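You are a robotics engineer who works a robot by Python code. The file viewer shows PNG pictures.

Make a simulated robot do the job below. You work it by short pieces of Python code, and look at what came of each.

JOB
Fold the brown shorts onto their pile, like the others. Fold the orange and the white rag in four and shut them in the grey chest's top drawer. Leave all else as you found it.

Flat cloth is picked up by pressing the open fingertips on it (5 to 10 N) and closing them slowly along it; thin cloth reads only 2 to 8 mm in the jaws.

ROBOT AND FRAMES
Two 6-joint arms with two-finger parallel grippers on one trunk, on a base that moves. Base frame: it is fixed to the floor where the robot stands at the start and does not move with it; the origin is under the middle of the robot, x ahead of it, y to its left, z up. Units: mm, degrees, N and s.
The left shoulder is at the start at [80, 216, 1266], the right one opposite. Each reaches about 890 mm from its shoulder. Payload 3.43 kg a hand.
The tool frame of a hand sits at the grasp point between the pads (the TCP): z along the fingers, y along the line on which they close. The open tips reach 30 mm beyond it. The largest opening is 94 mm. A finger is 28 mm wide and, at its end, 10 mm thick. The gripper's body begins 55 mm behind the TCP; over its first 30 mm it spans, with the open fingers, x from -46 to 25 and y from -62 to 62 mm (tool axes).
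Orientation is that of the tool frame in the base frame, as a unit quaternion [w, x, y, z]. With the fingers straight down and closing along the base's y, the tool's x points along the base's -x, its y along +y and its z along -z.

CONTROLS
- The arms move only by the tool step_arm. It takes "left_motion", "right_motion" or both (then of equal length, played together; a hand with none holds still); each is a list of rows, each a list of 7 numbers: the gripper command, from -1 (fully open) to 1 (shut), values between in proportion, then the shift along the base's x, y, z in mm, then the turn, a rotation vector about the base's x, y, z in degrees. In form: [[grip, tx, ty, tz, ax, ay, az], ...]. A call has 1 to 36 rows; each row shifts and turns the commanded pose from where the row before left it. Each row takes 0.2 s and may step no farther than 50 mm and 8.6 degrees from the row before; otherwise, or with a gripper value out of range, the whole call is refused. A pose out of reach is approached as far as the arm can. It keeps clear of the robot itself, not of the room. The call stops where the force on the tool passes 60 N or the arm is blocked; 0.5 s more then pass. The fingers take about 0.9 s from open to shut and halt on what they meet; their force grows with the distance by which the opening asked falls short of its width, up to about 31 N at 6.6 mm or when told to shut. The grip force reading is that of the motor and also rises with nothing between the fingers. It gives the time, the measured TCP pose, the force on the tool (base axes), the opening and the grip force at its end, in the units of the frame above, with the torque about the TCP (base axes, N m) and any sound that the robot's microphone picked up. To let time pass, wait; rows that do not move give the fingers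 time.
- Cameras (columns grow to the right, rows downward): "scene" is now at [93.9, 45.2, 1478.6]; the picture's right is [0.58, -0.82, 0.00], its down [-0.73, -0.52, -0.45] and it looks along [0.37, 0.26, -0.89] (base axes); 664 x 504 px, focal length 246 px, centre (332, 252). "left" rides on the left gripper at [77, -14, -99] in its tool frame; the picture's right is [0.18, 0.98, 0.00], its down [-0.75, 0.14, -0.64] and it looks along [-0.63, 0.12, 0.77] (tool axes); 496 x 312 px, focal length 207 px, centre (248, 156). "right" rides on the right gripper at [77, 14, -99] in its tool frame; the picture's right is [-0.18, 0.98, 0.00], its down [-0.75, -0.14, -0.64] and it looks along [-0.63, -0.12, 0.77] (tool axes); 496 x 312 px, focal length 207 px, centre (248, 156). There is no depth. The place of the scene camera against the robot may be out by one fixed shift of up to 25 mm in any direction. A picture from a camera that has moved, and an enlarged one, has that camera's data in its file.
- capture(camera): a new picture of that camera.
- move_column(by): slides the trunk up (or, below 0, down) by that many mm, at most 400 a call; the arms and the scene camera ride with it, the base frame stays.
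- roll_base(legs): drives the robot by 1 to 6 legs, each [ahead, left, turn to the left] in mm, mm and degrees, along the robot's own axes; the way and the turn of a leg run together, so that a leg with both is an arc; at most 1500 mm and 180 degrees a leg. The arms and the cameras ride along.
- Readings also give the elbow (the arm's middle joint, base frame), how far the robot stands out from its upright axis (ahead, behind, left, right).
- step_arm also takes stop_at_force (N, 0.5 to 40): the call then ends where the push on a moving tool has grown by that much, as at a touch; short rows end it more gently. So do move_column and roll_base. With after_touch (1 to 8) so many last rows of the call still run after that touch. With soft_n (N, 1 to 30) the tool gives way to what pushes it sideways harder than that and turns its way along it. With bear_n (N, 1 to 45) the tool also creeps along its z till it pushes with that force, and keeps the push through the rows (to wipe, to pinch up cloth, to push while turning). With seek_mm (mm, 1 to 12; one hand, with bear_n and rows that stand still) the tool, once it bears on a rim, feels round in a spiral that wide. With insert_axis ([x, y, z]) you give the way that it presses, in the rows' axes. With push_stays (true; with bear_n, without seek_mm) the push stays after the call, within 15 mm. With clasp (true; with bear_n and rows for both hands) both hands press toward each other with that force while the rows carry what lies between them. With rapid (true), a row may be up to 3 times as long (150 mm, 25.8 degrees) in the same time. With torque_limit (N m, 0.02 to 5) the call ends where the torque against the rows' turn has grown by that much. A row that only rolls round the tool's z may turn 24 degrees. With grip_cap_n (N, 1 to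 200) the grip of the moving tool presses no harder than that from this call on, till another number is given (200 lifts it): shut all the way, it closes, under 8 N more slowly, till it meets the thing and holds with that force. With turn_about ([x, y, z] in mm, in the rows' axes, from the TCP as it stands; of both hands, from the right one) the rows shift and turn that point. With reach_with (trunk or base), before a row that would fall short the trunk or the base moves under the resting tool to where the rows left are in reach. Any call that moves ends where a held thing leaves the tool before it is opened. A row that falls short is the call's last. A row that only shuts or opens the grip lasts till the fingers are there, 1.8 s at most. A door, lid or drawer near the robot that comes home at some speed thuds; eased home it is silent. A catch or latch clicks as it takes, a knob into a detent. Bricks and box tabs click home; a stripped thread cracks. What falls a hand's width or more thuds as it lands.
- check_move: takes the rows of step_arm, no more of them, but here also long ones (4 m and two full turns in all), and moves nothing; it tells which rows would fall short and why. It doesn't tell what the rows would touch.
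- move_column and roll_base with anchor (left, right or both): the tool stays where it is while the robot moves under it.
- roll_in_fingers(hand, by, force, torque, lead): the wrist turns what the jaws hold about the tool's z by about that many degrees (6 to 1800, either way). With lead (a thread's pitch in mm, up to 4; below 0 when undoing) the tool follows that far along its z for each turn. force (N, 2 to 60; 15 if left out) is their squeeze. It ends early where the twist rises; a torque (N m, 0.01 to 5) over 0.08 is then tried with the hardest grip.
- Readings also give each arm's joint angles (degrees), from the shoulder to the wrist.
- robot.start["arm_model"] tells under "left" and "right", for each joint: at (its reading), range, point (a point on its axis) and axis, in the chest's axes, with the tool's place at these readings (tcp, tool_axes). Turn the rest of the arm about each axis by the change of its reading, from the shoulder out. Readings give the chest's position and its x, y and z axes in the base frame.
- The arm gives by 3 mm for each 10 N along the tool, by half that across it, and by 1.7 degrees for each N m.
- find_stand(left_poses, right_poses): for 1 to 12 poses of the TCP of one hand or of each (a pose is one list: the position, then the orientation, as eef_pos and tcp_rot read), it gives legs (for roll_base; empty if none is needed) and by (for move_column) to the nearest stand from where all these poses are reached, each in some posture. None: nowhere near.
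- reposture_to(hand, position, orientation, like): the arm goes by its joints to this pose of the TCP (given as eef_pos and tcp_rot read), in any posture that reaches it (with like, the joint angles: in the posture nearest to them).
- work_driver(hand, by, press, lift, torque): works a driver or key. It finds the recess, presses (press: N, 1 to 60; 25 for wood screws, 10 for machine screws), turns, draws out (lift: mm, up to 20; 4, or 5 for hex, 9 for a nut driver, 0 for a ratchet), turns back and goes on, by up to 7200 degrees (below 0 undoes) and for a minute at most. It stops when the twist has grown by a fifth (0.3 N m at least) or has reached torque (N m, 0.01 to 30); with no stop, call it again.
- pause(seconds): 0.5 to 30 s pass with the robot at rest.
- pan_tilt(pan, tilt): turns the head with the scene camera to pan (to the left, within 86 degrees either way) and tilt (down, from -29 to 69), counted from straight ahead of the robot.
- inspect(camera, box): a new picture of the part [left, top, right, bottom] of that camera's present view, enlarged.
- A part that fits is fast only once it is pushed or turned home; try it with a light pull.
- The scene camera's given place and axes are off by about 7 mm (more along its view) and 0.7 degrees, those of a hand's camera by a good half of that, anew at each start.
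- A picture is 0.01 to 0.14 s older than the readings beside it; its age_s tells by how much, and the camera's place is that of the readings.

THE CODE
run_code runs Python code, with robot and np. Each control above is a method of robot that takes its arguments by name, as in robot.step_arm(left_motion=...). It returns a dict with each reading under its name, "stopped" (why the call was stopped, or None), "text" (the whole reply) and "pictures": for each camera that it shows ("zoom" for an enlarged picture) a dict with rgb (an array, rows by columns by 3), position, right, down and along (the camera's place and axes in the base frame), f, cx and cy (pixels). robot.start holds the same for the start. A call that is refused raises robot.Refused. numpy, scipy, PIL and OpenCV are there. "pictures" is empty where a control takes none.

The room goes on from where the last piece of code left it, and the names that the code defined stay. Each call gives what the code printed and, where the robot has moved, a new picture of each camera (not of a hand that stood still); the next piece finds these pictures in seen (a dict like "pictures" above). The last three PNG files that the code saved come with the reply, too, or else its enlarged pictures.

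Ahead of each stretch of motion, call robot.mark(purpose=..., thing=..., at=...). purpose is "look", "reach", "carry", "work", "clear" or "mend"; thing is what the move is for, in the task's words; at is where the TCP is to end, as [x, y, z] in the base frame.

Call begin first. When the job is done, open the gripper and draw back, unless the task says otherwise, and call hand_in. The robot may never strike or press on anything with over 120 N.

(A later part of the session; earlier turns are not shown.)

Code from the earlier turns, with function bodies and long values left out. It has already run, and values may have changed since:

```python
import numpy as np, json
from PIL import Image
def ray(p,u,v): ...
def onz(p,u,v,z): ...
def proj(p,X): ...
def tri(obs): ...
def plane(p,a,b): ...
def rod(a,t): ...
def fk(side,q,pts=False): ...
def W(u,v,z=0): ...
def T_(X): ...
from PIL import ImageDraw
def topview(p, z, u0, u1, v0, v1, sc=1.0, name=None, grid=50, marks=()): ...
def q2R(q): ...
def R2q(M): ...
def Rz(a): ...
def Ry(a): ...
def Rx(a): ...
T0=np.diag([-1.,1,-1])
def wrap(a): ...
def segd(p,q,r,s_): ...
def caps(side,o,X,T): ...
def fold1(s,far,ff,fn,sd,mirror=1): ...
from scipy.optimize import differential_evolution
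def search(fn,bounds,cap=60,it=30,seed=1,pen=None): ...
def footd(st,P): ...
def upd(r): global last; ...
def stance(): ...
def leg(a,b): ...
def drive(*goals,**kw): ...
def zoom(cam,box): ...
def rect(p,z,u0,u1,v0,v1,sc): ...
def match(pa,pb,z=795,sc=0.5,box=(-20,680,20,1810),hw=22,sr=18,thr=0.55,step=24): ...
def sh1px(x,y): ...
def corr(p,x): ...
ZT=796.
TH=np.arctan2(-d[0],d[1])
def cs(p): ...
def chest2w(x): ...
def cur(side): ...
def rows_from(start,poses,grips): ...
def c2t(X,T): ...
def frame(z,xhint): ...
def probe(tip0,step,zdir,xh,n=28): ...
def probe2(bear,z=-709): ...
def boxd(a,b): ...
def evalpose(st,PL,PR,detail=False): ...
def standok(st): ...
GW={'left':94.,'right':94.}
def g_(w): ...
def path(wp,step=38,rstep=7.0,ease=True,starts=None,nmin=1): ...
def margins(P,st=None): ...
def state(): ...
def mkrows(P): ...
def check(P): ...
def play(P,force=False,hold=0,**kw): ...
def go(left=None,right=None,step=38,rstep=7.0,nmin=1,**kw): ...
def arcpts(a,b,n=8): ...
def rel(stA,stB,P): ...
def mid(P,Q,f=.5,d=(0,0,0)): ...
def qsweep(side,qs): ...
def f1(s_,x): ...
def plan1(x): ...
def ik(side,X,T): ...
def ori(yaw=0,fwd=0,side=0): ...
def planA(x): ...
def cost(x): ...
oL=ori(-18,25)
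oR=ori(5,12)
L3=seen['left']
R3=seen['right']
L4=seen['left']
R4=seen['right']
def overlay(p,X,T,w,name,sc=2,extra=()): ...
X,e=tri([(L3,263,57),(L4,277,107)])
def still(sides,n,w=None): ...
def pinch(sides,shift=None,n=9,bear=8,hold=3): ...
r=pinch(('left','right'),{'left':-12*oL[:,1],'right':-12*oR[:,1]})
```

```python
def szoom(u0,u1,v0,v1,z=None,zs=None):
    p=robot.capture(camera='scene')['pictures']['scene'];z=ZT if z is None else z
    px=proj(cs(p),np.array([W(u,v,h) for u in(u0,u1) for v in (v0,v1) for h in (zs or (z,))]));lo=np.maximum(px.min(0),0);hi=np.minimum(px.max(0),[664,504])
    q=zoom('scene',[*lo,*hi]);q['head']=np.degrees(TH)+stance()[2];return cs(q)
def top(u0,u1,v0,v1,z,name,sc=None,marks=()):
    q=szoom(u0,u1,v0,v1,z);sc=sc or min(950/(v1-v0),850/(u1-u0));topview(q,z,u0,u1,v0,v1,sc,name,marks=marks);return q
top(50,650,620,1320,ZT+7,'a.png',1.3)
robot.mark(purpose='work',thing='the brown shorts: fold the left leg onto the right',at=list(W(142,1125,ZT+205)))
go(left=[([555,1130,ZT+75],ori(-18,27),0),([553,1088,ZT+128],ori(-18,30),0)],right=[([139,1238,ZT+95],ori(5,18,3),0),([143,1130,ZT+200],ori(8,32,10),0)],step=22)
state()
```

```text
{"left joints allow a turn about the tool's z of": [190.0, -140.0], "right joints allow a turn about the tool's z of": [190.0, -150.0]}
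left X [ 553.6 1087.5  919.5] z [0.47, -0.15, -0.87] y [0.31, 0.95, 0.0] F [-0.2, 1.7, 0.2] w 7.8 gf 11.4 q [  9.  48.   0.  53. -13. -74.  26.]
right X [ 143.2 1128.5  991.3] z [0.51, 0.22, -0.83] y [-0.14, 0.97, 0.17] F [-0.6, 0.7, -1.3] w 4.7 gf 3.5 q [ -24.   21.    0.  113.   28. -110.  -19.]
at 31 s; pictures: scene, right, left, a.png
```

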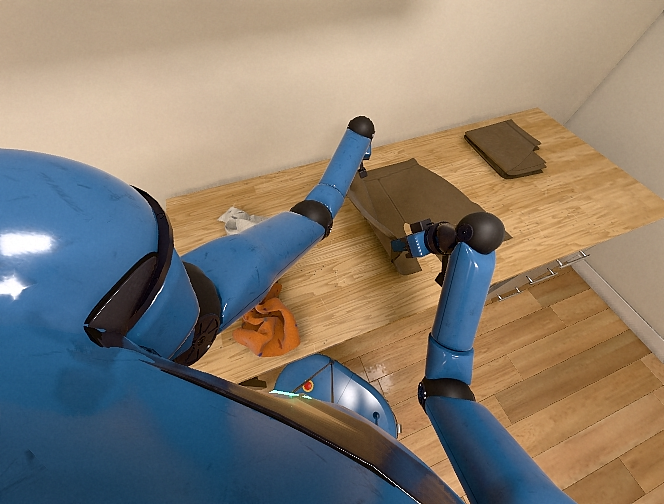

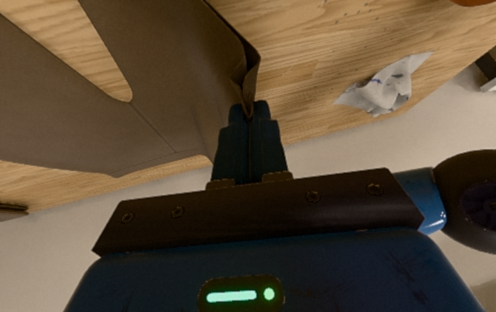

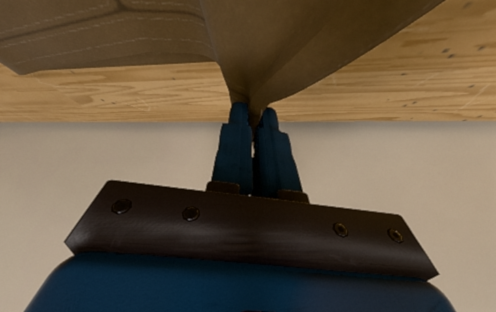

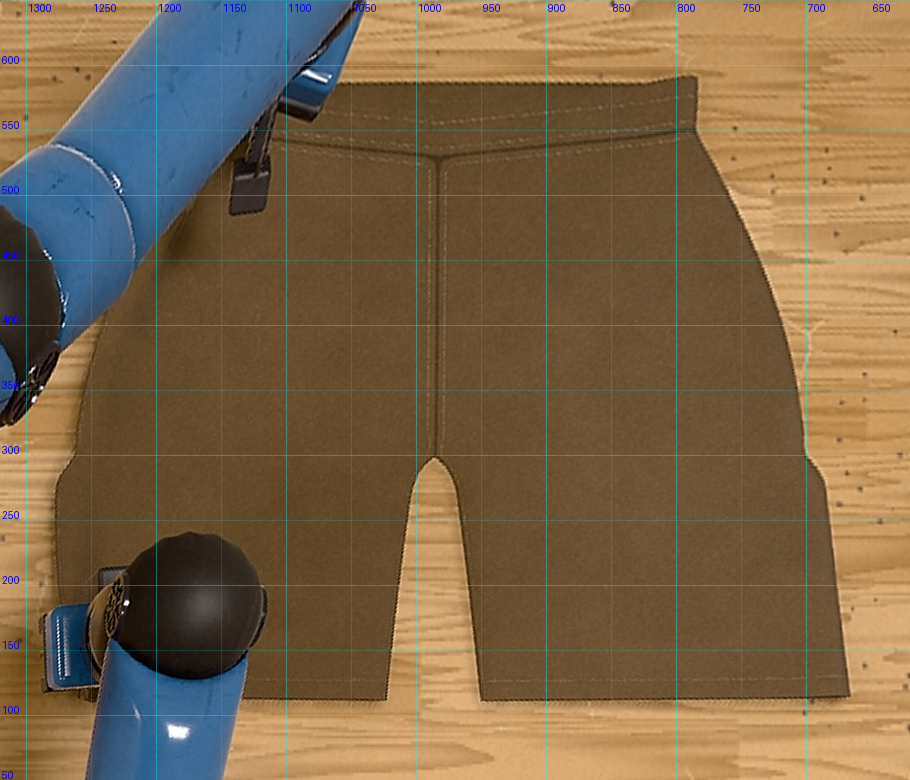

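```python
VC=984
A0=stance();A1=A0+[0,-150,0,0];hl=rel(A0,A1,cur('left'));hr=rel(A0,A1,cur('right'))
relL=(np.array([555,826,ZT+52]),ori(12,25,25));relR=(np.array([139,706,ZT+50]),ori(-5,12,25))
def planB(x):
    B=np.r_[x[:3],A0[3]];return [((A1+B)/2,(hl,hr)),(B,(hl,hr)),(B,(mid(hl,relL,.5,(0,-10,15)),mid(hr,relR,.5,(0,-10,40)))),(B,(relL,relR))]
def cost(x):
    P=planB(x);return -min(min([evalpose(st,*p) for st,p in P]+[standok(P[1][0])*2+10]),40)+0.02*abs(x[1]-A1[1])+0.05*abs(x[2]-A1[2])
res=differential_evolution(cost,[(-320,-150),(850,1300),(-85,-30)],maxiter=30,popsize=10,seed=1,polish=False)
print(res.x,-res.fun,[{k:np.round(v) for k,v in evalpose(st,*p,True).items() if k.endswith('q') or v<45} for st,p in planB(res.x)])
r=drive(A1);state()
```

```text
[-180.1 1185.6  -69.5] -0.5356655010064495 [{'rightlim': np.float64(21.0), 'leftq': array([ 24.,  32.,   0.,  81., -10., -86.,  18.]), 'rightq': array([ -40.,   20.,    0.,  115.,   24., -108.,  -14.])}, {'rightlim': np.float64(3.0), 'rightbody': np.float64(34.0), 'leftq': array([ 41.,  22.,   0.,  99.,  -5., -91.,   9.]), 'rightq': array([ -55.,   20.,    0.,  116.,   21., -106.,   -9.])}, {'rightlim': np.float64(10.0), 'leftq': array([ 29.,  32.,   0.,  78., -26., -93.,  29.]), 'rightq': array([ -37.,   30.,    0.,   94.,   29., -112.,  -17.])}, {'leftlim': np.float64(3.0), 'rightlim': np.float64(20.0), 'leftq': array([ 22.,  55.,   0.,  24., -38., -84.,  60.]), 'rightq': array([-27.,  48.,   0.,  41.,  26., -95., -34.])}]
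legs [[120. -90.   0.]] stopped None stance [-204.4 1329.5  -52.9 1291.2] [70.6, 1320.6, -46.1] [71.3, 1318.6, 1291.2] [800.0, 410.0, 410.0, 380.0]
left X [555.4 941.2 920.1] z [0.47, -0.15, -0.87] y [0.31, 0.95, 0.0] F [-0.3, 1.4, 0.1] w 7.8 gf 11.9 q [  9.  48.   0.  53. -13. -74.  26.]
right X [144.6 980.9 991.7] z [0.51, 0.23, -0.83] y [-0.15, 0.97, 0.18] F [-0.6, 0.0, -1.3] w 4.7 gf 4.7 q [ -24.   21.    0.  113.   28. -110.  -19.]
at 33 s; pictures: scene, right, left
```

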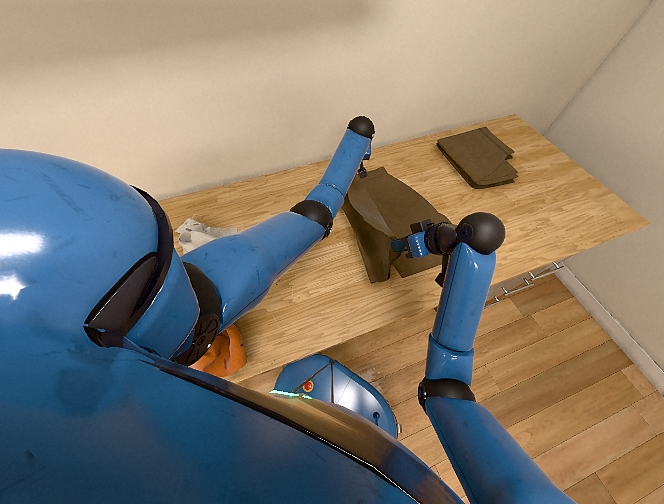

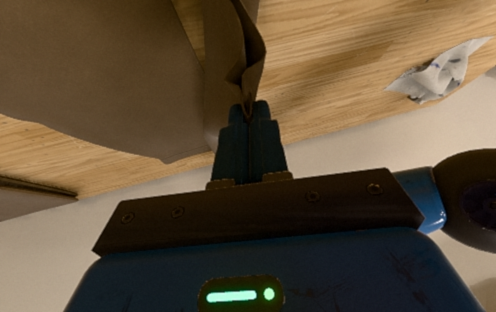

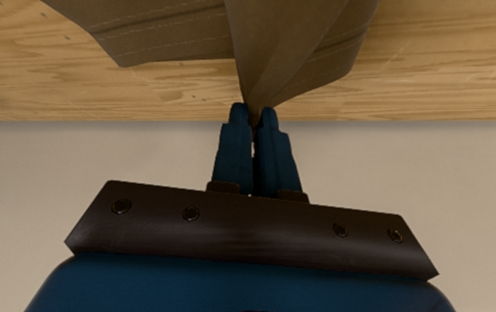

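```python
A1=stance()
hl=(np.array([555,918,ZT+122]),ori(-15,30,0));hr=(np.array([143,835,ZT+175]),ori(3,28,12))
print(evalpose(A1,hl,hr,True))
relL=(np.array([555,826,ZT+52]),ori(10,25,25));relR=(np.array([139,706,ZT+50]),ori(-5,12,25))
def planB(x):
    B=np.r_[x[:3],A1[3]];return [((A1+B)/2,(hl,hr)),(B,(hl,hr)),(B,(mid(hl,relL,.5,(0,-8,10)),mid(hr,relR,.5,(0,-15,15)))),(B,(relL,relR))]
res=differential_evolution(cost,[(-320,-150),(850,1300),(-85,-30)],maxiter=30,popsize=10,seed=1,polish=False)
print(res.x,-res.fun,standok(np.r_[res.x,0]),[{k:np.round(v) for k,v in evalpose(st,*p,True).items() if k.endswith('q') or v<45} for st,p in planB(res.x)])
top(50,650,620,1320,ZT+7,'a.png',1.3)
```

```text
{'leftlim': np.float64(23.85447547461149), 'leftbody': np.float64(236.40518085941272), 'lefttable': np.float64(249.53520777581002), 'rightlim': np.float64(22.457479337010852), 'rightbody': np.float64(133.22547125652264), 'righttable': np.float64(152.06413923281127), 'arms': np.float64(234.0570434653286), 'leftq': array([  7.2,  52.7,   0. ,  42.9, -15.8, -70. ,  32.8]), 'rightq': array([ -10.4,   31.9,    0. ,   91.5,   29.5, -107.5,  -29.4])}
[-206.1 1132.8  -71.3] 21.676540183927276 24.496663435127715 [{'rightlim': np.float64(27.0), 'leftq': array([ 26.,  33.,   0.,  79., -10., -84.,  20.]), 'rightq': array([ -29.,   29.,    0.,   97.,   27., -106.,  -21.])}, {'rightlim': np.float64(27.0), 'leftq': array([ 49.,  23.,   0.,  97.,  -4., -90.,   7.]), 'rightq': array([ -47.,   27.,    0.,  100.,   23., -104.,  -14.])}, {'rightlim': np.float64(33.0), 'leftq': array([ 37.,  30.,   0.,  80., -24., -90.,  25.]), 'rightq': array([ -39.,   35.,    0.,   79.,   27., -104.,  -20.])}, {'leftlim': np.float64(27.0), 'rightlim': np.float64(27.0), 'leftq': array([ 30.,  44.,   0.,  45., -38.,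 -88.,  47.]), 'rightq': array([-34.,  46.,   0.,  45.,  26., -95., -28.])}]
at 34 s; pictures: a.png
```

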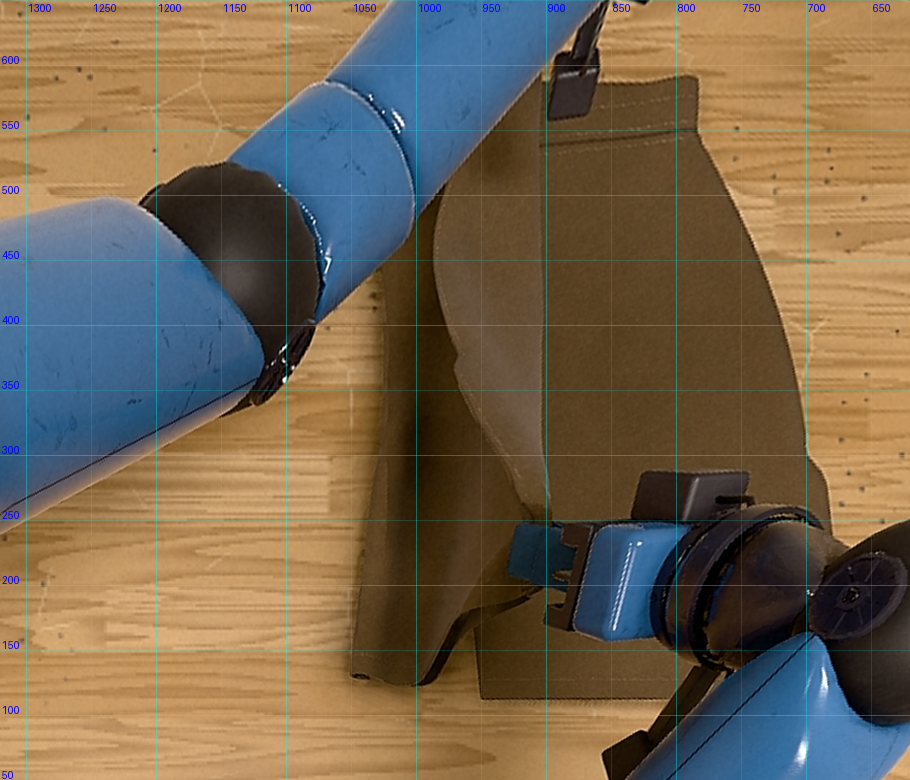

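```python
go(left=[(*hl,0)],right=[(*hr,0)],step=22);state()
r=drive((-206,1133,-71),anchor='both');state()
top(50,650,620,1320,ZT+7,'a.png',1.3)
```

```text
{"left joints allow a turn about the tool's z of": [200.0, -140.0], "right joints allow a turn about the tool's z of": [200.0, -140.0]}
left X [554.5 916.9 917. ] z [0.48, -0.13, -0.87] y [0.26, 0.96, 0.0] F [0.5, 2.9, 0.5] w 7.8 gf 11.8 q [  7.  52.   0.  43. -16. -70.  32.]
right X [143.1 832.7 970.5] z [0.47, 0.21, -0.86] y [-0.06, 0.98, 0.21] F [-1.9, 1.5, -1.0] w 4.7 gf 3.5 q [ -10.   32.    0.   92.   30. -107.  -30.]
legs [[172. -93. -18.]] stopped None stance [-204.4 1129.9  -71.  1291.2] [95.9, 1122.0, -64.0] [95.2, 1120.4, 1291.2] [490.0, 390.0, 680.0, 370.0]
left X [556.2 913.6 917. ] z [0.48, -0.13, -0.87] y [0.26, 0.97, 0.0] F [-0.7, 1.2, 0.6] w 7.8 gf 12.1 q [ 48.  23.   0.  96.  -4. -90.   7.]
right X [145.  830.1 970.2] z [0.47, 0.21, -0.86] y [-0.05, 0.98, 0.21] F [-0.2, 2.6, -0.6] w 4.7 gf 3.4 q [ -46.   27.    0.  100.   23. -104.  -14.]
at 41 s; pictures: scene, right, left, a.png
```

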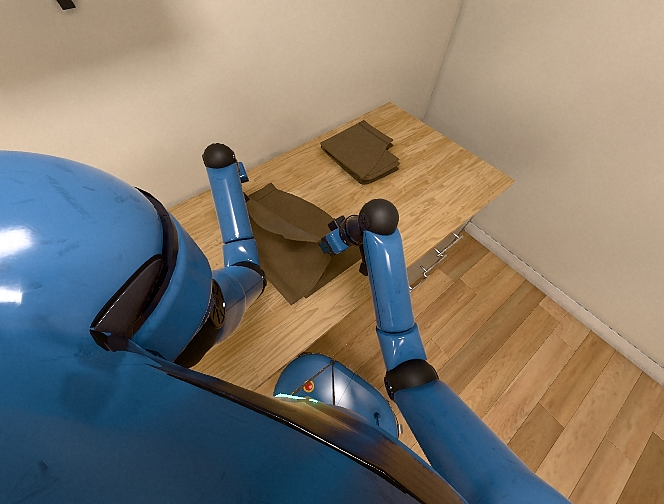

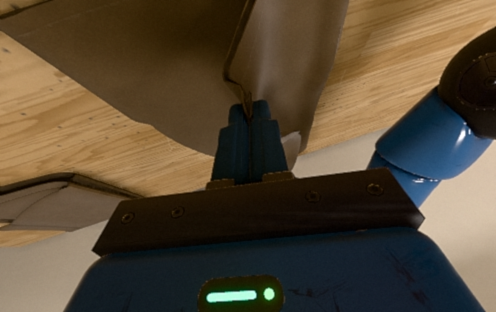

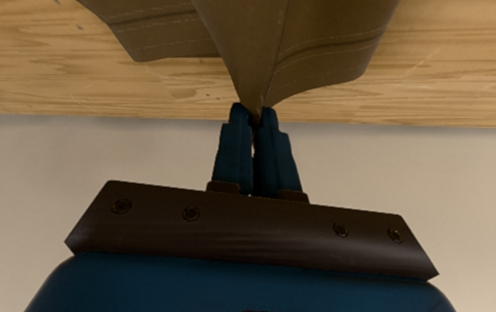

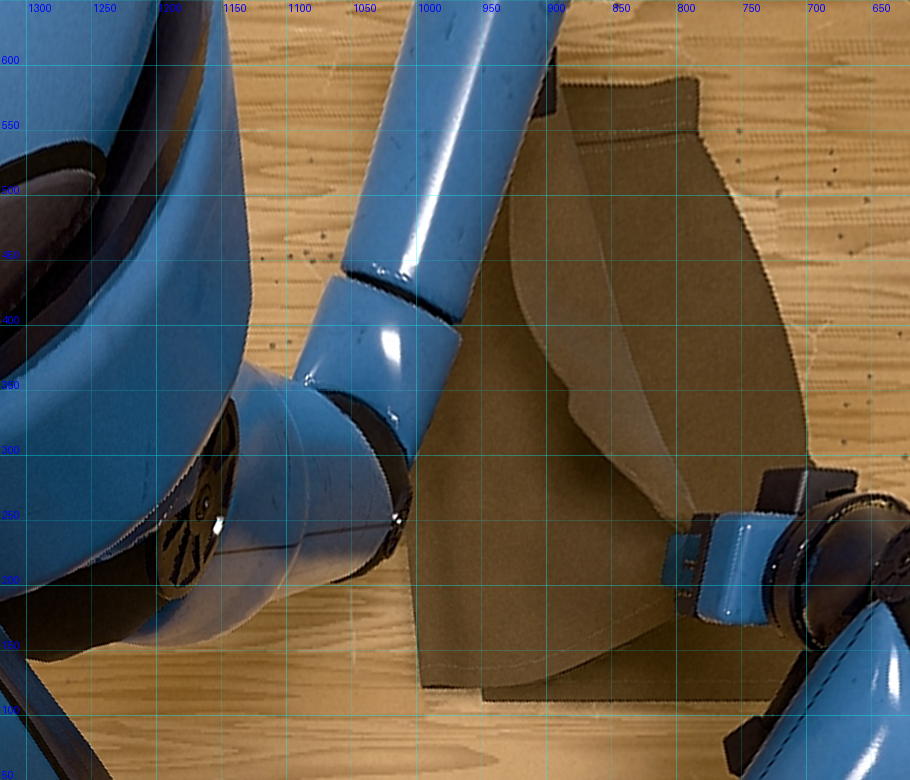

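```python
relL=(np.array([555,825,ZT+55]),ori(10,25,27));relR=(np.array([137,704,ZT+52]),ori(-5,12,27))
hl=cur('left');hr=cur('right')
robot.mark(purpose='work',thing='the brown shorts: fold the left leg onto the right',at=list(W(*relR[0])))
go(left=[(*mid(hl,relL,.55,(0,-6,8)),0),(*relL,0)],right=[(*mid(hr,relR,.55,(0,-12,10)),0),(*relR,0)],step=18,rstep=4);state()
top(50,650,620,1120,ZT+12,'a.png',1.4)
```

```text
{"left joints allow a turn about the tool's z of": [220.0, -120.0], "right joints allow a turn about the tool's z of": [200.0, -140.0]}
left X [554.9 825.2 851. ] z [0.42, 0.47, -0.77] y [-0.17, 0.88, 0.45] F [0.6, 2.9, 2.1] w 7.4 gf 11.2 q [ 29.  44.   0.  44. -39. -89.  47.]
right X [137.4 704.1 848.3] z [0.21, 0.43, -0.88] y [0.09, 0.89, 0.45] F [1.0, 2.8, -1.1] w 4.8 gf 3.4 q [-33.  46.   0.  45.  28. -96. -28.]
at 44 s; pictures: scene, right, left, a.png
```

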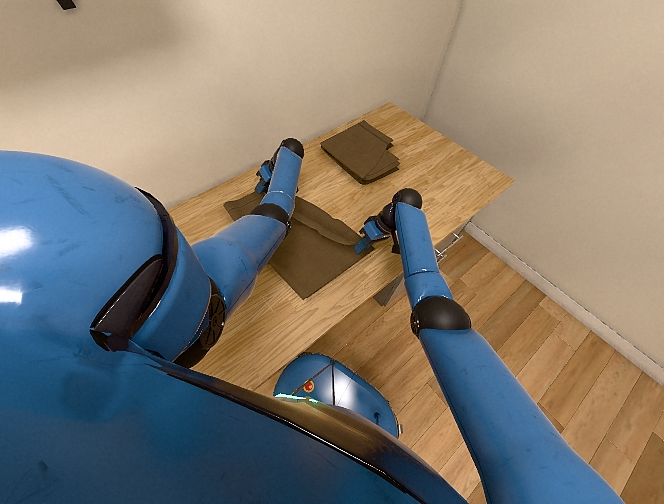

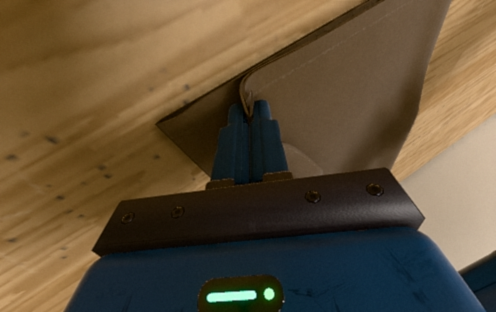

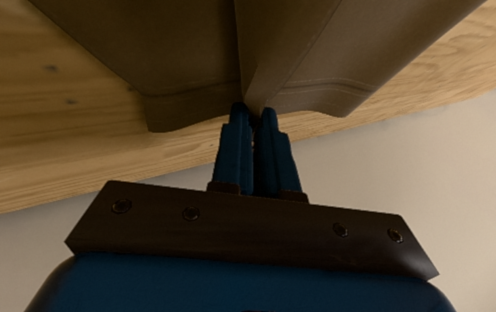

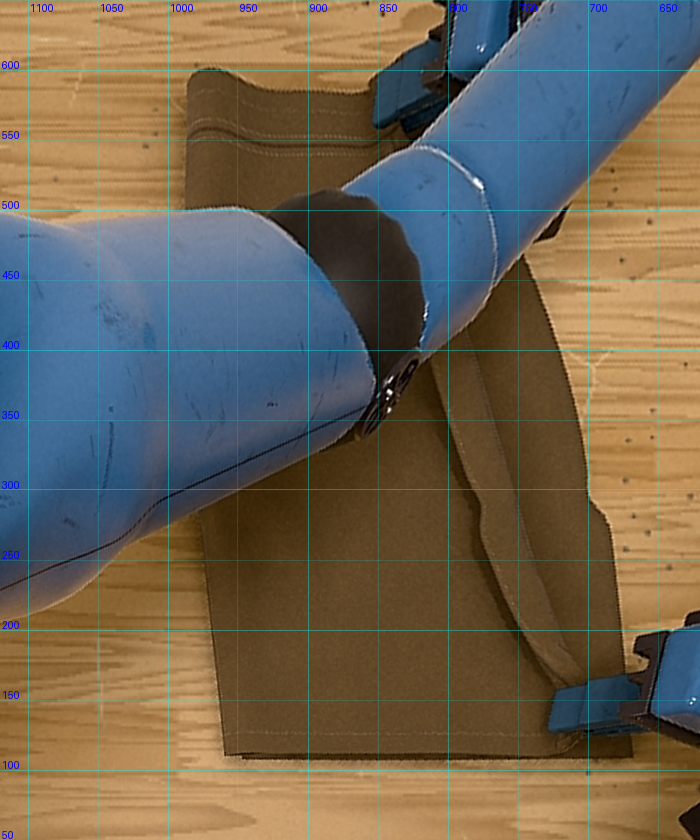

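```python
oL2=relL[1];oR2=relR[1]
go(left=[([555,820,ZT+54],oL2,0)],right=[([137,692,ZT+51],oR2,0)],step=6)
robot.mark(purpose='clear',thing='the brown shorts',at=list(W(137,660,ZT+70)))
go(left=[([555,818,ZT+58],oL2,36)],right=[([137,690,ZT+55],oR2,36)],nmin=4,hold=2);state()
top(50,650,620,1120,ZT+12,'a.png',1.4)
```

```text
{"left joints allow a turn about the tool's z of": [220.0, -120.0], "right joints allow a turn about the tool's z of": [200.0, -140.0]}
{'left_mean force': [1.07, 2.6, 0.53], 'right_mean force': [0.45, 1.96, -0.1], "left joints allow a turn about the tool's z of": [220.0, -120.0], "right joints allow a turn about the tool's z of": [200.0, -140.0]}
left X [555.2 817.7 854.1] z [0.42, 0.48, -0.78] y [-0.18, 0.88, 0.45] F [1.1, 2.5, 0.4] w 35.8 gf 0.0 q [ 29.  46.   0.  42. -39. -89.  48.]
right X [136.9 689.4 850.9] z [0.21, 0.43, -0.88] y [0.09, 0.89, 0.45] F [0.3, 2.0, 0.1] w 35.6 gf 0.0 q [-32.  48.   0.  40.  28. -95. -30.]
at 46 s; pictures: scene, right, left, a.png
```

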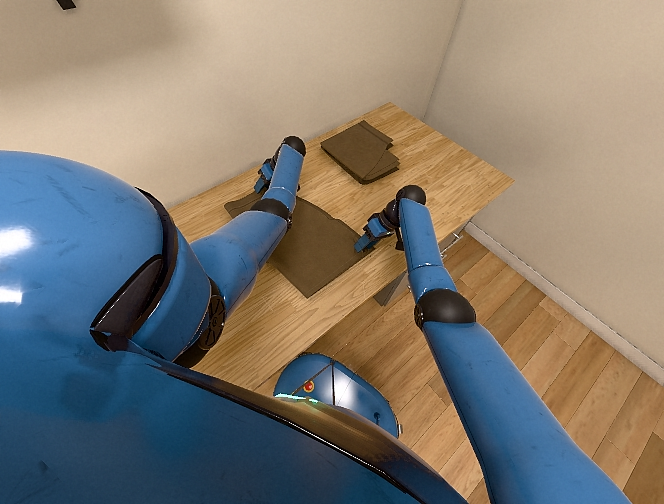

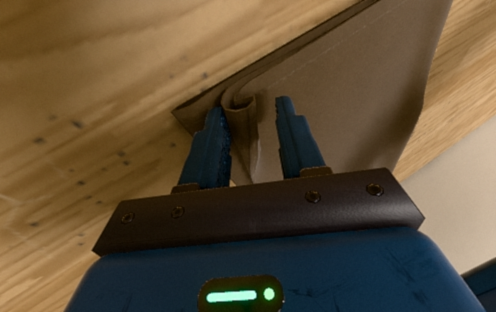

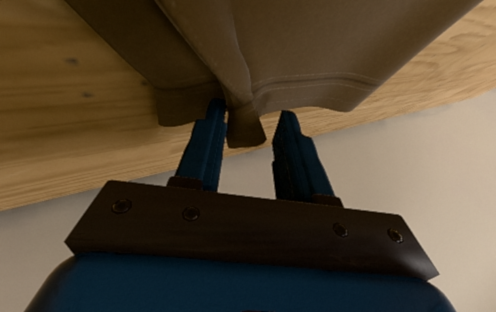

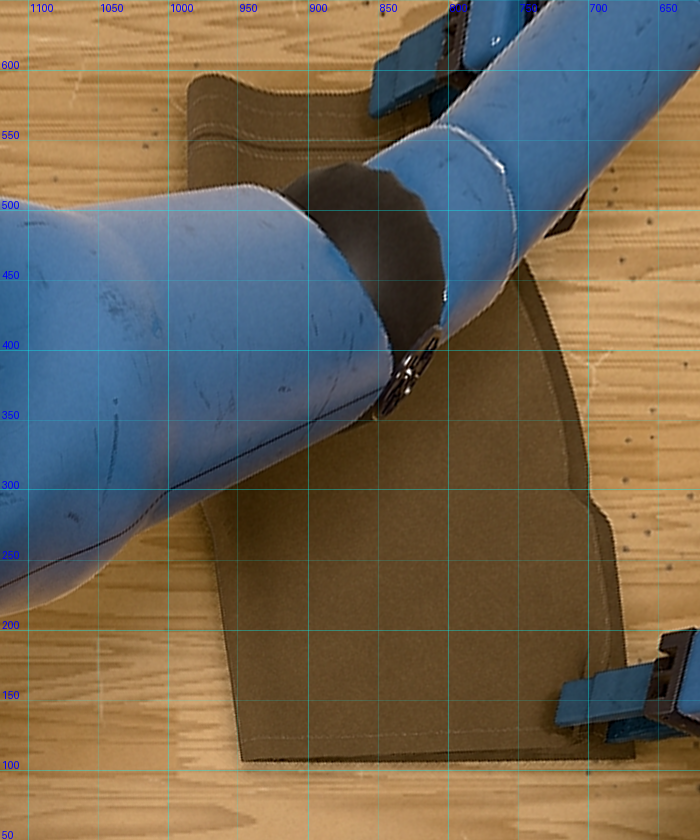

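```python
go(left=[([555,790,ZT+64],ori(8,25,16),44),([545,765,ZT+100],ori(5,25,3),55),([500,770,ZT+160],ori(-15,25,0),70)],
   right=[([137,660,ZT+60],ori(-5,12,17),44),([137,635,ZT+95],ori(-5,14,4),55),([160,640,ZT+150],ori(10,20,-5),70)],step=25);state()
top(50,650,620,1120,ZT+12,'a.png',1.4)
```

```text
{"left joints allow a turn about the tool's z of": [190.0, -150.0], "right joints allow a turn about the tool's z of": [210.0, -120.0]}
left X [499.9 770.  956. ] z [0.41, -0.11, -0.9] y [0.26, 0.97, 0.0] F [1.3, 1.7, 0.9] w 70.7 gf 0.1 q [ 30.  32.   0.  90. -11. -99.  21.]
right X [159.6 640.  946.4] z [0.34, -0.02, -0.94] y [-0.17, 0.98, -0.08] F [-0.6, 1.4, 0.1] w 70.7 gf 0.0 q [-35.  43.   0.  69.  11. -96. -44.]
at 49 s; pictures: scene, right, left, a.png
```

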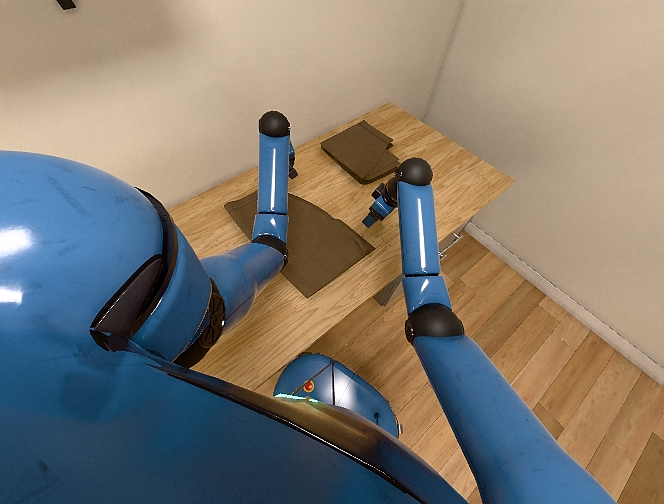

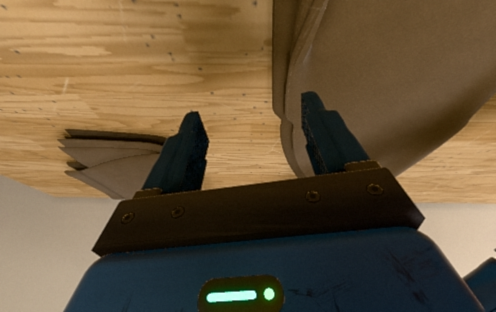

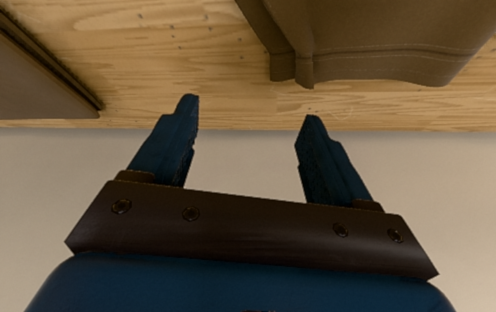

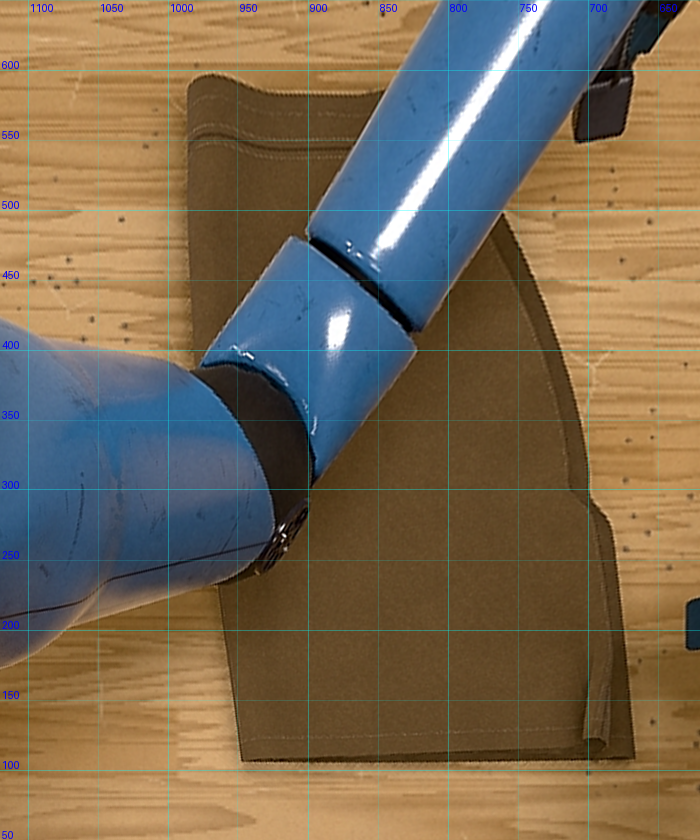

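```python
a=zoom('left',[230,20,370,110]);b=zoom('right',[240,0,380,130]);c=zoom('scene',[340,215,385,265])
def tilt2(yaw,fwd,side): return Rx(side)@Ry(-fwd)@Rz(yaw)@T0
# pick-up: closing along u; left camera toward +v (yaw -90), right camera toward -v (yaw +90)
def planD(x,yl=-90,yr=90):
    D=x[:4];f=x[4];sd=x[5];o=[]
    for v,h,k in ((255,300,1),(370,190,1),(475,75,0)):
        o.append((D,((np.array([560,v,ZT+h]),tilt2(yl-90,f,sd if k else x[6])),(np.array([415,v,ZT+h]),tilt2(yr-90,f,sd if k else x[6])))))
    return o
for yl,yr in ((-90,90),(90,90),(-90,-90)):
  def cost(x):
    P=planD(x,yl,yr);return -min(min([evalpose(st,*p) for st,p in P]+[standok(P[0][0])*2+15]),25)+0.4*x[4]+0.03*abs(x[6]+45)+0.03*abs(x[5]+20)
  res=differential_evolution(cost,[(-330,-150),(300,1000),(-85,10),(1200,1500),(0,45),(-60,0),(-60,-10)],maxiter=50,popsize=8,seed=1,polish=False,recombination=.9)
  print(yl,yr,res.x,-res.fun,standok(res.x[:4]),[{k:np.round(v) for k,v in evalpose(st,*p,True).items() if k.endswith('q') or v<45} for st,p in planD(res.x,yl,yr)])
```

```text
-90 90 [-180.   851.2  -50.4 1269.2   22.1  -57.6  -10.3] -11.216076870432246 -7.435266131143692 [{'leftlim': np.float64(1.0), 'rightlim': np.float64(4.0), 'arms': np.float64(11.0), 'leftq': array([   1.,   75.,    0.,   20.,   22.,  -37., -129.]), 'rightq': array([-30.,  72.,   0.,  26., -46., -56., -21.])}, {'rightlim': np.float64(14.0), 'arms': np.float64(-0.0), 'leftq': array([   9.,   45.,    0.,   61.,   26.,  -51., -132.]), 'rightq': array([-39.,  57.,   0.,  36., -53., -61., -10.])}, {'leftlim': np.float64(37.0), 'rightlim': np.float64(1.0), 'arms': np.float64(-0.0), 'leftq': array([   7.,   47.,    0.,   51.,   -8.,  -75., -134.]), 'rightq': array([-38.,  63.,   0.,  20.,  -5., -59., -13.])}]
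90 90 [-175.   803.7  -45.7 1214.8    8.9  -57.5  -10.6] -13.817214729979408 -10.918322946605429 [{'leftlim': np.float64(2.0), 'rightlim': np.float64(6.0), 'arms': np.float64(-7.0), 'leftq': array([  2.,  79.,   0.,  21.,  37., -55.,  40.]), 'rightq': array([-31.,  76.,   0.,  27., -52., -77., -20.])}, {'rightlim': np.float64(14.0), 'arms': np.float64(-7.0), 'leftq': array([ 10.,  50.,   0.,  63.,  39., -68.,  41.]), 'rightq': array([-41.,  63.,   0.,  36., -56., -82., -10.])}, {'leftlim': np.float64(42.0), 'rightlim': np.float64(6.0), 'arms': np.float64(-8.0), 'leftq': array([  8.,  52.,   0.,  53.,   3., -92.,  39.]), 'rightq': array([-38.,  65.,   0.,  28.,  -9., -82.,  -8.])}]
-90 -90 [-175.8  809.1  -46.2 1212.2    9.   -59.   -10.5] -13.347113955194644 -10.300591271381052 [{'leftlim': np.float64(2.0), 'rightlim': np.float64(2.0), 'arms': np.float64(-7.0), 'leftq': array([   2.,   80.,    0.,   20.,   39.,  -53., -142.]), 'rightq': array([-31.,  79.,   0.,  22., -54., -74., 163.])}, {'rightlim': np.float64(3.0), 'arms': np.float64(-7.0), 'leftq': array([  10.,   50.,    0.,   62.,   40.,  -67., -139.]), 'rightq': array([-41.,  64.,   0.,  33., -57., -80., 171.])}, {'leftlim': np.float64(40.0), 'rightlim': np.float64(-0.0), 'arms': np.float64(-8.0), 'leftq': array([   8.,   53.,    0.,   52.,    3.,  -92., -141.]), 'rightq': array([-38.,  67.,   0.,  24.,  -9., -81., 172.])}]
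at 49 s; pictures: 154_zoom.png, 155_zoom.png, 156_zoom.png
```

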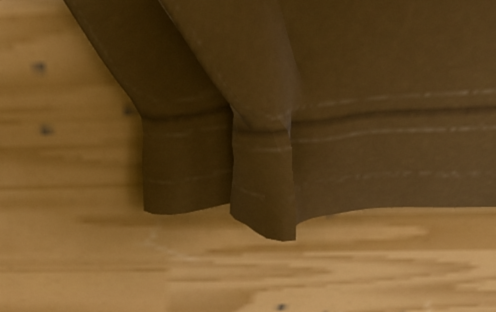

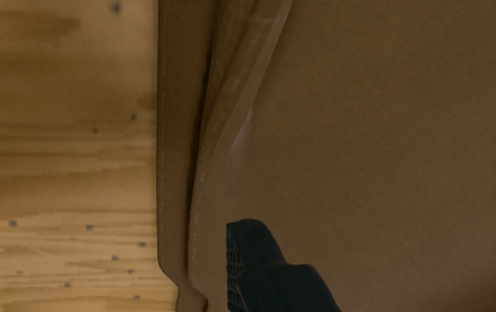

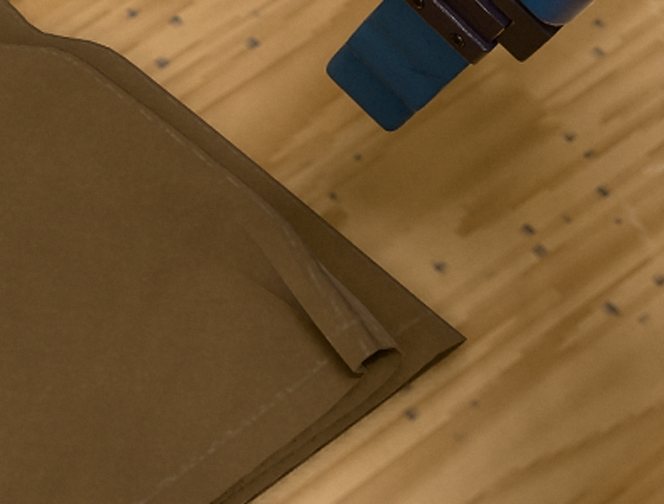

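```python
def planD(x,yl=-90,yr=90):
    D=x[:4];o=[]
    for v,h,k in ((265,295,0),(370,190,.5),(475,75,1)):
        sl=x[6]+(x[8]-x[6])*k;sr=x[7]+(x[9]-x[7])*k
        o.append((D,((np.array([578,v,ZT+h]),tilt2(yl-90,x[4],sl)),(np.array([412,v,ZT+h]),tilt2(yr-90,x[5],sr)))))
    return o
for yl,yr,hb in ((-90,90,(-85,-25)),(-90,90,(-25,30)),(90,90,(-85,-25))):
  def cost(x):
    P=planD(x,yl,yr);return -min(min([evalpose(st,*p) for st,p in P]+[standok(P[0][0])*2+15]),22)+0.25*(x[4]+x[5])+0.04*(abs(x[8]+40)+abs(x[9]+40))+0.02*(abs(x[6]+20)+abs(x[7]+20))
  res=differential_evolution(cost,[(-330,-150),(200,1000),hb,(1150,1500),(0,50),(0,50),(-60,20),(-60,20),(-60,10),(-60,10)],maxiter=90,popsize=7,seed=1,polish=False,recombination=.9,mutation=(.4,.8))
  print(yl,yr,res.x,-res.fun,standok(res.x[:4]),[{k:np.round(v) for k,v in evalpose(st,*p,True).items() if k.endswith('q') or v<45} for st,p in planD(res.x,yl,yr)])
```

```text
-90 90 [-185.8  718.2  -39.4 1155.     9.8    5.9  -59.9  -46.8  -40.   -23.8] 16.0808246086045 3.5184426391144825 [{'leftlim': np.float64(22.0), 'rightlim': np.float64(22.0), 'arms': np.float64(34.0), 'leftq': array([   3.,   74.,    0.,   42.,   39.,  -68., -136.]), 'rightq': array([-32.,  77.,   0.,  42., -46., -99., -26.])}, {'rightlim': np.float64(32.0), 'arms': np.float64(34.0), 'leftq': array([   9.,   56.,    0.,   64.,   35.,  -83., -137.]), 'rightq': array([ -38.,   67.,    0.,   48.,  -36., -104.,  -16.])}, {'rightlim': np.float64(23.0), 'arms': np.float64(24.0), 'leftq': array([  16.,   44.,    0.,   73.,   31.,  -88., -146.]), 'rightq': array([-44.,  62.,   0.,  42., -24., -99.,  -1.])}]
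-90 90 [-270.9  577.7  -24.8 1172.1   32.1   18.1  -60.   -20.1  -40.4   -4.9] 7.222313990182404 3.5782427788942606 [{'leftlim': np.float64(22.0), 'rightlim': np.float64(27.0), 'arms': np.float64(37.0), 'leftq': array([  -5.,   71.,    0.,   42.,   28.,  -53., -136.]), 'rightq': array([ -23.,   75.,    0.,   51.,  -19., -106.,  -13.])}, {'rightlim': np.float64(41.0), 'arms': np.float64(31.0), 'leftq': array([   3.,   56.,    0.,   59.,   27.,  -64., -143.]), 'rightq': array([ -31.,   65.,    0.,   54.,  -14., -101.,   -1.])}, {'rightlim': np.float64(22.0), 'arms': np.float64(22.0), 'leftq': array([  10.,   45.,    0.,   63.,   26.,  -65., -155.]), 'rightq': array([-37.,  61.,   0.,  42.,  -9., -86.,  11.])}]
90 90 [-188.1  716.7  -42.9 1188.3    5.1   12.4  -59.7  -32.7  -36.   -23.1] 15.746201790893434 3.5193928318717838 [{'leftlim': np.float64(22.0), 'rightlim': np.float64(23.0), 'arms': np.float64(27.0), 'leftq': array([  8.,  71.,   0.,  42.,  44., -71.,  39.]), 'rightq': array([-31.,  77.,   0.,  42., -29., -97., -24.])}, {'rightlim': np.float64(38.0), 'arms': np.float64(25.0), 'leftq': array([ 14.,  55.,   0.,  61.,  37., -85.,  39.]), 'rightq': array([-39.,  64.,   0.,  51., -27., -98., -14.])}, {'rightlim': np.float64(24.0), 'arms': np.float64(24.0), 'leftq': array([ 20.,  44.,   0.,  68.,  30., -91.,  30.]), 'rightq': array([-47.,  58.,   0.,  43., -23., -90.,  -1.])}]
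at 49 s; pictures: none, as the robot has not moved
```

```python
Lc=seen['left'];Rc=seen['right']
print([T_(onz(Lc,u,v,ZT+h)) for u,v,h in ((314,88,30),(295,80,25),(271,80,12),(313,55,30))])
print([T_(onz(Rc,u,v,ZT+h)) for u,v,h in ((328,2,28),(303,2,20),(273,2,6))])
robot.mark(purpose='work',thing='the brown shorts: smooth the curled corners',at=list(W(132,635,ZT+50)))
a=ori(0,25,0);b=ori(0,12,0)
P=path({'left':[([548,818,ZT+90],a,70),([555,818,ZT+54],a,70),([555,790,ZT+52],a,70),([555,745,ZT+53],a,70),([535,735,ZT+115],a,70)],
        'right':[([135,703,ZT+88],b,70),([130,703,ZT+52],b,70),([130,675,ZT+50],b,70),([130,630,ZT+50],b,70),([150,620,ZT+115],b,70)]},step=16)
print(min(margins(P)),len(P['left'][0]))
play(P);state()
c=zoom('scene',[340,215,385,265]);a=zoom('left',[230,40,430,170])
```

```text
[array([586. , 832.1, 826. ]), array([577.6, 808.7, 821. ]), array([589.7, 779.6, 808. ]), array([539.3, 822.7, 826. ])]
[array([132.9, 701.2, 824. ]), array([136.4, 683.2, 816. ]), array([142.5, 659.6, 802. ])]
(45, 'rightlim') 22
{"left joints allow a turn about the tool's z of": [210.0, -130.0], "right joints allow a turn about the tool's z of": [200.0, -130.0]}
left X [534.7 734.8 910.6] z [0.42, 0.0, -0.91] y [-0.0, 1.0, 0.0] F [2.4, 3.2, 0.8] w 70.7 gf 0.0 q [ 28.  40.   0.  67. -17. -89.  40.]
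right X [150.5 620.1 910.6] z [0.21, -0.0, -0.98] y [-0.0, 1.0, -0.0] F [-0.2, 0.7, -2.8] w 70.7 gf 0.1 q [-34.  48.   0.  56.   7. -94. -36.]
at 54 s; pictures: scene, right, left, 159_zoom.png, 160_zoom.png
```

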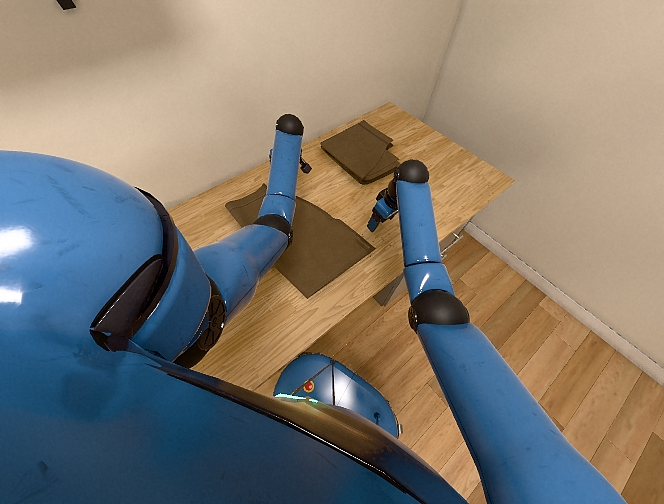

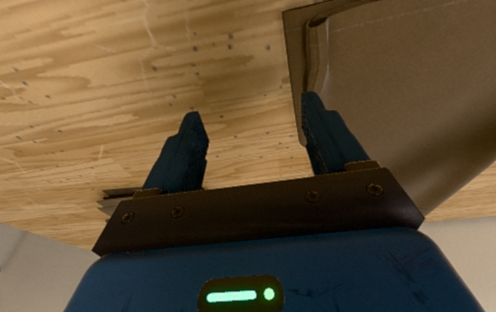

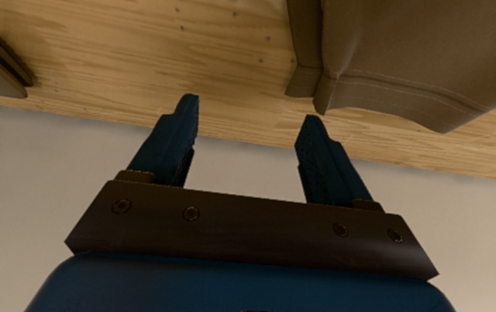

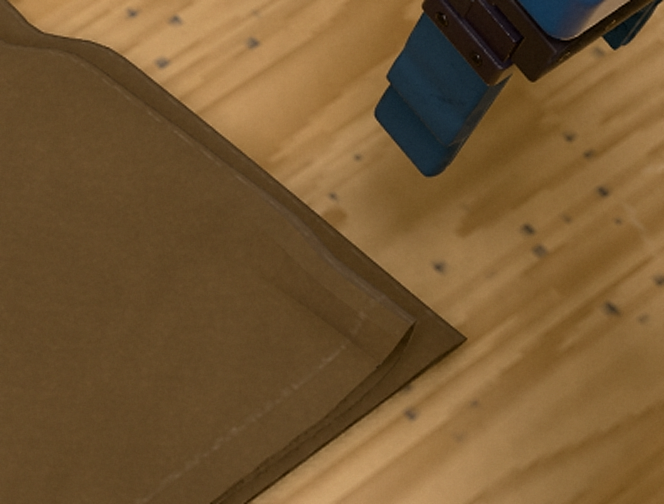

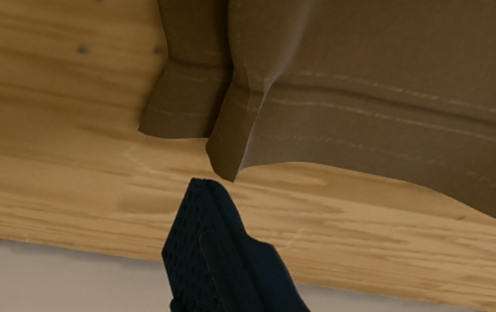

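```python
def po(psi,a,b,y0): return Rz(psi)@Ry(-a)@Rx(b)@Rz(y0)@T0
def pair(c,h,psi,al,ar,bl,br,sep=158):
    d=Rz(psi)@[0,sep/2,0];c=np.array([c[0],c[1],ZT+h]);return (c+d,po(psi,al,bl,-90)),(c-d,po(psi,ar,br,90))
def planCD(x):
    C=np.r_[x[0:3],x[3]];D=np.r_[x[4:6],x[2],x[6]];bl,br,a0l,a0r,a1l,a1r=x[7:13];dv=C[1]-D[1];du=C[0]-D[0]
    o=[(C,pair((310,836),45,0,0,0,0,0)),(C,pair((310,836),110,0,12,12,0,0)),(C,pair((325,820),250,-8,40,35,bl/3,br/3)),
       (C,pair((x[13],x[14]),310+C[3]-D[3],-45,50,45,bl*.7,br*.7)),
       (C,pair((503+du,270+dv),310+C[3]-D[3],-90,a0l,a0r,bl,br)),(D,pair((503,370),190,-90,(a0l+a1l)/2,(a0r+a1r)/2,bl,br)),(D,pair((503,475),75,-90,a1l,a1r,bl,br))]
    return o
def cost(x):
    P=planCD(x);ms=[evalpose(st,*p) for st,p in P]+[standok(P[0][0])*2+10,standok(P[-1][0])*2+10]
    return -min(min(ms),22)-0.05*np.mean(np.minimum(ms,40))+0.15*(x[7]+x[8])+0.04*(abs(x[11]-40)+abs(x[12]-40))+0.02*abs(x[3]-x[6])+0.01*abs(x[3]-1291)
for seed in (1,2):
  res=differential_evolution(cost,[(-300,-170),(850,1250),(-70,-20),(1200,1400),(-260,-170),(650,850),(1150,1350),(0,30),(0,30),(20,62),(20,62),(15,55),(15,55),(330,500),(600,850)],maxiter=90,popsize=5,seed=seed,polish=False,recombination=.9,mutation=(.4,.8))
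  P=planCD(res.x);print(res.x,-res.fun,standok(P[0][0]),standok(P[-1][0]),[{k:np.round(v) for k,v in evalpose(st,*p,True).items() if not k.endswith('q') and v<35} for st,p in P])
```

```text
[-190.2 1243.5  -33.9 1291.8 -185.1  725.7 1277.5   23.2   10.5   61.1   25.3   42.    16.9  394.   678.9] 16.921139289853905 12.508064073638224 6.114045400458046 [{'rightlim': np.float64(23.0)}, {'leftlim': np.float64(22.0)}, {'leftlim': np.float64(22.0), 'arms': np.float64(31.0)}, {'leftlim': np.float64(29.0), 'arms': np.float64(26.0)}, {'leftlim': np.float64(23.0)}, {}, {'rightlim': np.float64(22.0), 'arms': np.float64(22.0)}]
[-185.7 1239.8  -34.7 1299.4 -185.8  723.9 1267.    19.7   11.6   61.9   26.8   45.5   22.   470.9  793.8] 16.941008254516433 7.193009293911842 6.0101552437713615 [{'rightlim': np.float64(23.0)}, {'leftlim': np.float64(22.0)}, {'leftlim': np.float64(23.0)}, {}, {'leftlim': np.float64(22.0)}, {}, {'rightlim': np.float64(22.0), 'arms': np.float64(24.0)}]
at 54 s; pictures: none, as the robot has not moved
```

```python
SC=np.array([-192,1232,-35,stance()[3]])
gl,gr=pair((310,836),95,0,0,0,0,0)
gl=(gl[0],po(0,8,0,-90));gr=(gr[0],po(0,8,0,90))
print(evalpose(SC,gl,gr,True),[round(standok(p)) for p in arcpts(stance(),SC)])
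st=stance();a=rel(SC,st,gl);b=rel(SC,st,gr);print(a[0],b[0])
P=path({'left':[(*mid(cur('left'),a,.5,(0,0,10)),80),(*a,80)],'right':[(*mid(cur('right'),b,.5),80),(*b,80)]})
print(margins(P),check(P))
```

```text
{'leftlim': np.float64(19.178742273819978), 'leftbody': np.float64(114.07181337319614), 'lefttable': np.float64(152.6985083480895), 'rightlim': np.float64(52.509118970579905), 'rightbody': np.float64(170.2575477230075), 'righttable': np.float64(197.95047069620978), 'arms': np.float64(45.03225576919155), 'leftq': array([ -22.6,   32.1,    0. ,   81. ,   -7.1, -108.6,  -35. ]), 'rightq': array([  -9.6,   42.5,    0. ,   62.3,    3.5,  -97.5, -114.7])} [15, 9, 5, 2, 2, 4, 8, 13]
[ 15.6 578.7 891. ] [-77.2 450.8 891. ]
[(49, 'rightlim'), (52, 'rightlim'), (55, 'rightlim'), (54, 'leftlim'), (49, 'leftlim'), (43, 'leftlim'), (38, 'leftlim'), (33, 'leftlim'), (29, 'leftlim'), (25, 'leftlim'), (22, 'leftlim'), (19, 'leftlim'), (18, 'leftlim'), (16, 'leftlim'), (16, 'leftlim'), (17, 'leftlim'), (18, 'leftlim'), (19, 'leftlim')] every row is in reach
at 54 s; pictures: scene
```

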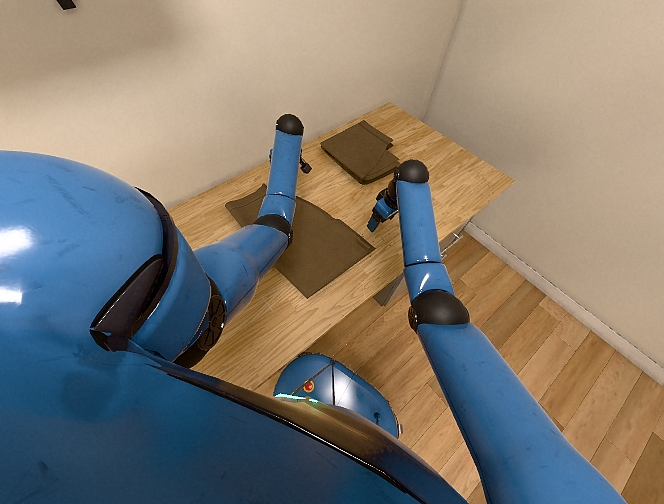

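```python
gl=(np.array([310,915,ZT+105]),po(0,22,0,-90));gr=(np.array([290,757,ZT+105]),po(0,32,0,90))
print([round(evalpose(p,gl,gr)) for p in [stance()]+arcpts(stance(),SC)])
P=path({'left':[(*mid(cur('left'),gl,.5,(0,0,10)),78),(*gl,80)],'right':[(*mid(cur('right'),gr,.5),78),(*gr,80)]})
print(min(margins(P)),check(P))
robot.mark(purpose='reach',thing='the brown shorts, across the middle',at=list(W(310,915,ZT+42)))
play(P)
r=drive(SC,anchor='both');state()
q=top(50,650,620,1120,ZT+12,'a.png',1.4)
```

```text
[13, 11, 9, 10, 11, 15, 20, 26, 34]
(13, 'leftlim') every row is in reach
{"left joints allow a turn about the tool's z of": [120.0, -220.0], "right joints allow a turn about the tool's z of": [280.0, -60.0]}
legs [[-75.  72.  36.]] stopped None stance [-192.7 1232.5  -34.6 1291.2] [95.0, 1223.6, -27.6] [94.5, 1223.7, 1291.2] [720.0, 370.0, 370.0, 380.0]
left X [312.2 919.1 900.7] z [0.37, 0.01, -0.93] y [0.93, 0.01, 0.37] F [-0.3, -0.5, -0.7] w 79.7 gf 0.1 q [ -27.   28.    0.   87.  -20. -104.  -35.]
right X [292.5 760.2 901.5] z [0.53, 0.0, -0.85] y [-0.85, -0.0, -0.53] F [-0.7, 1.4, -1.8] w 79.7 gf 0.2 q [  -4.   26.    0.   87.   16.  -85. -118.]
at 64 s; pictures: scene, right, left, a.png
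```

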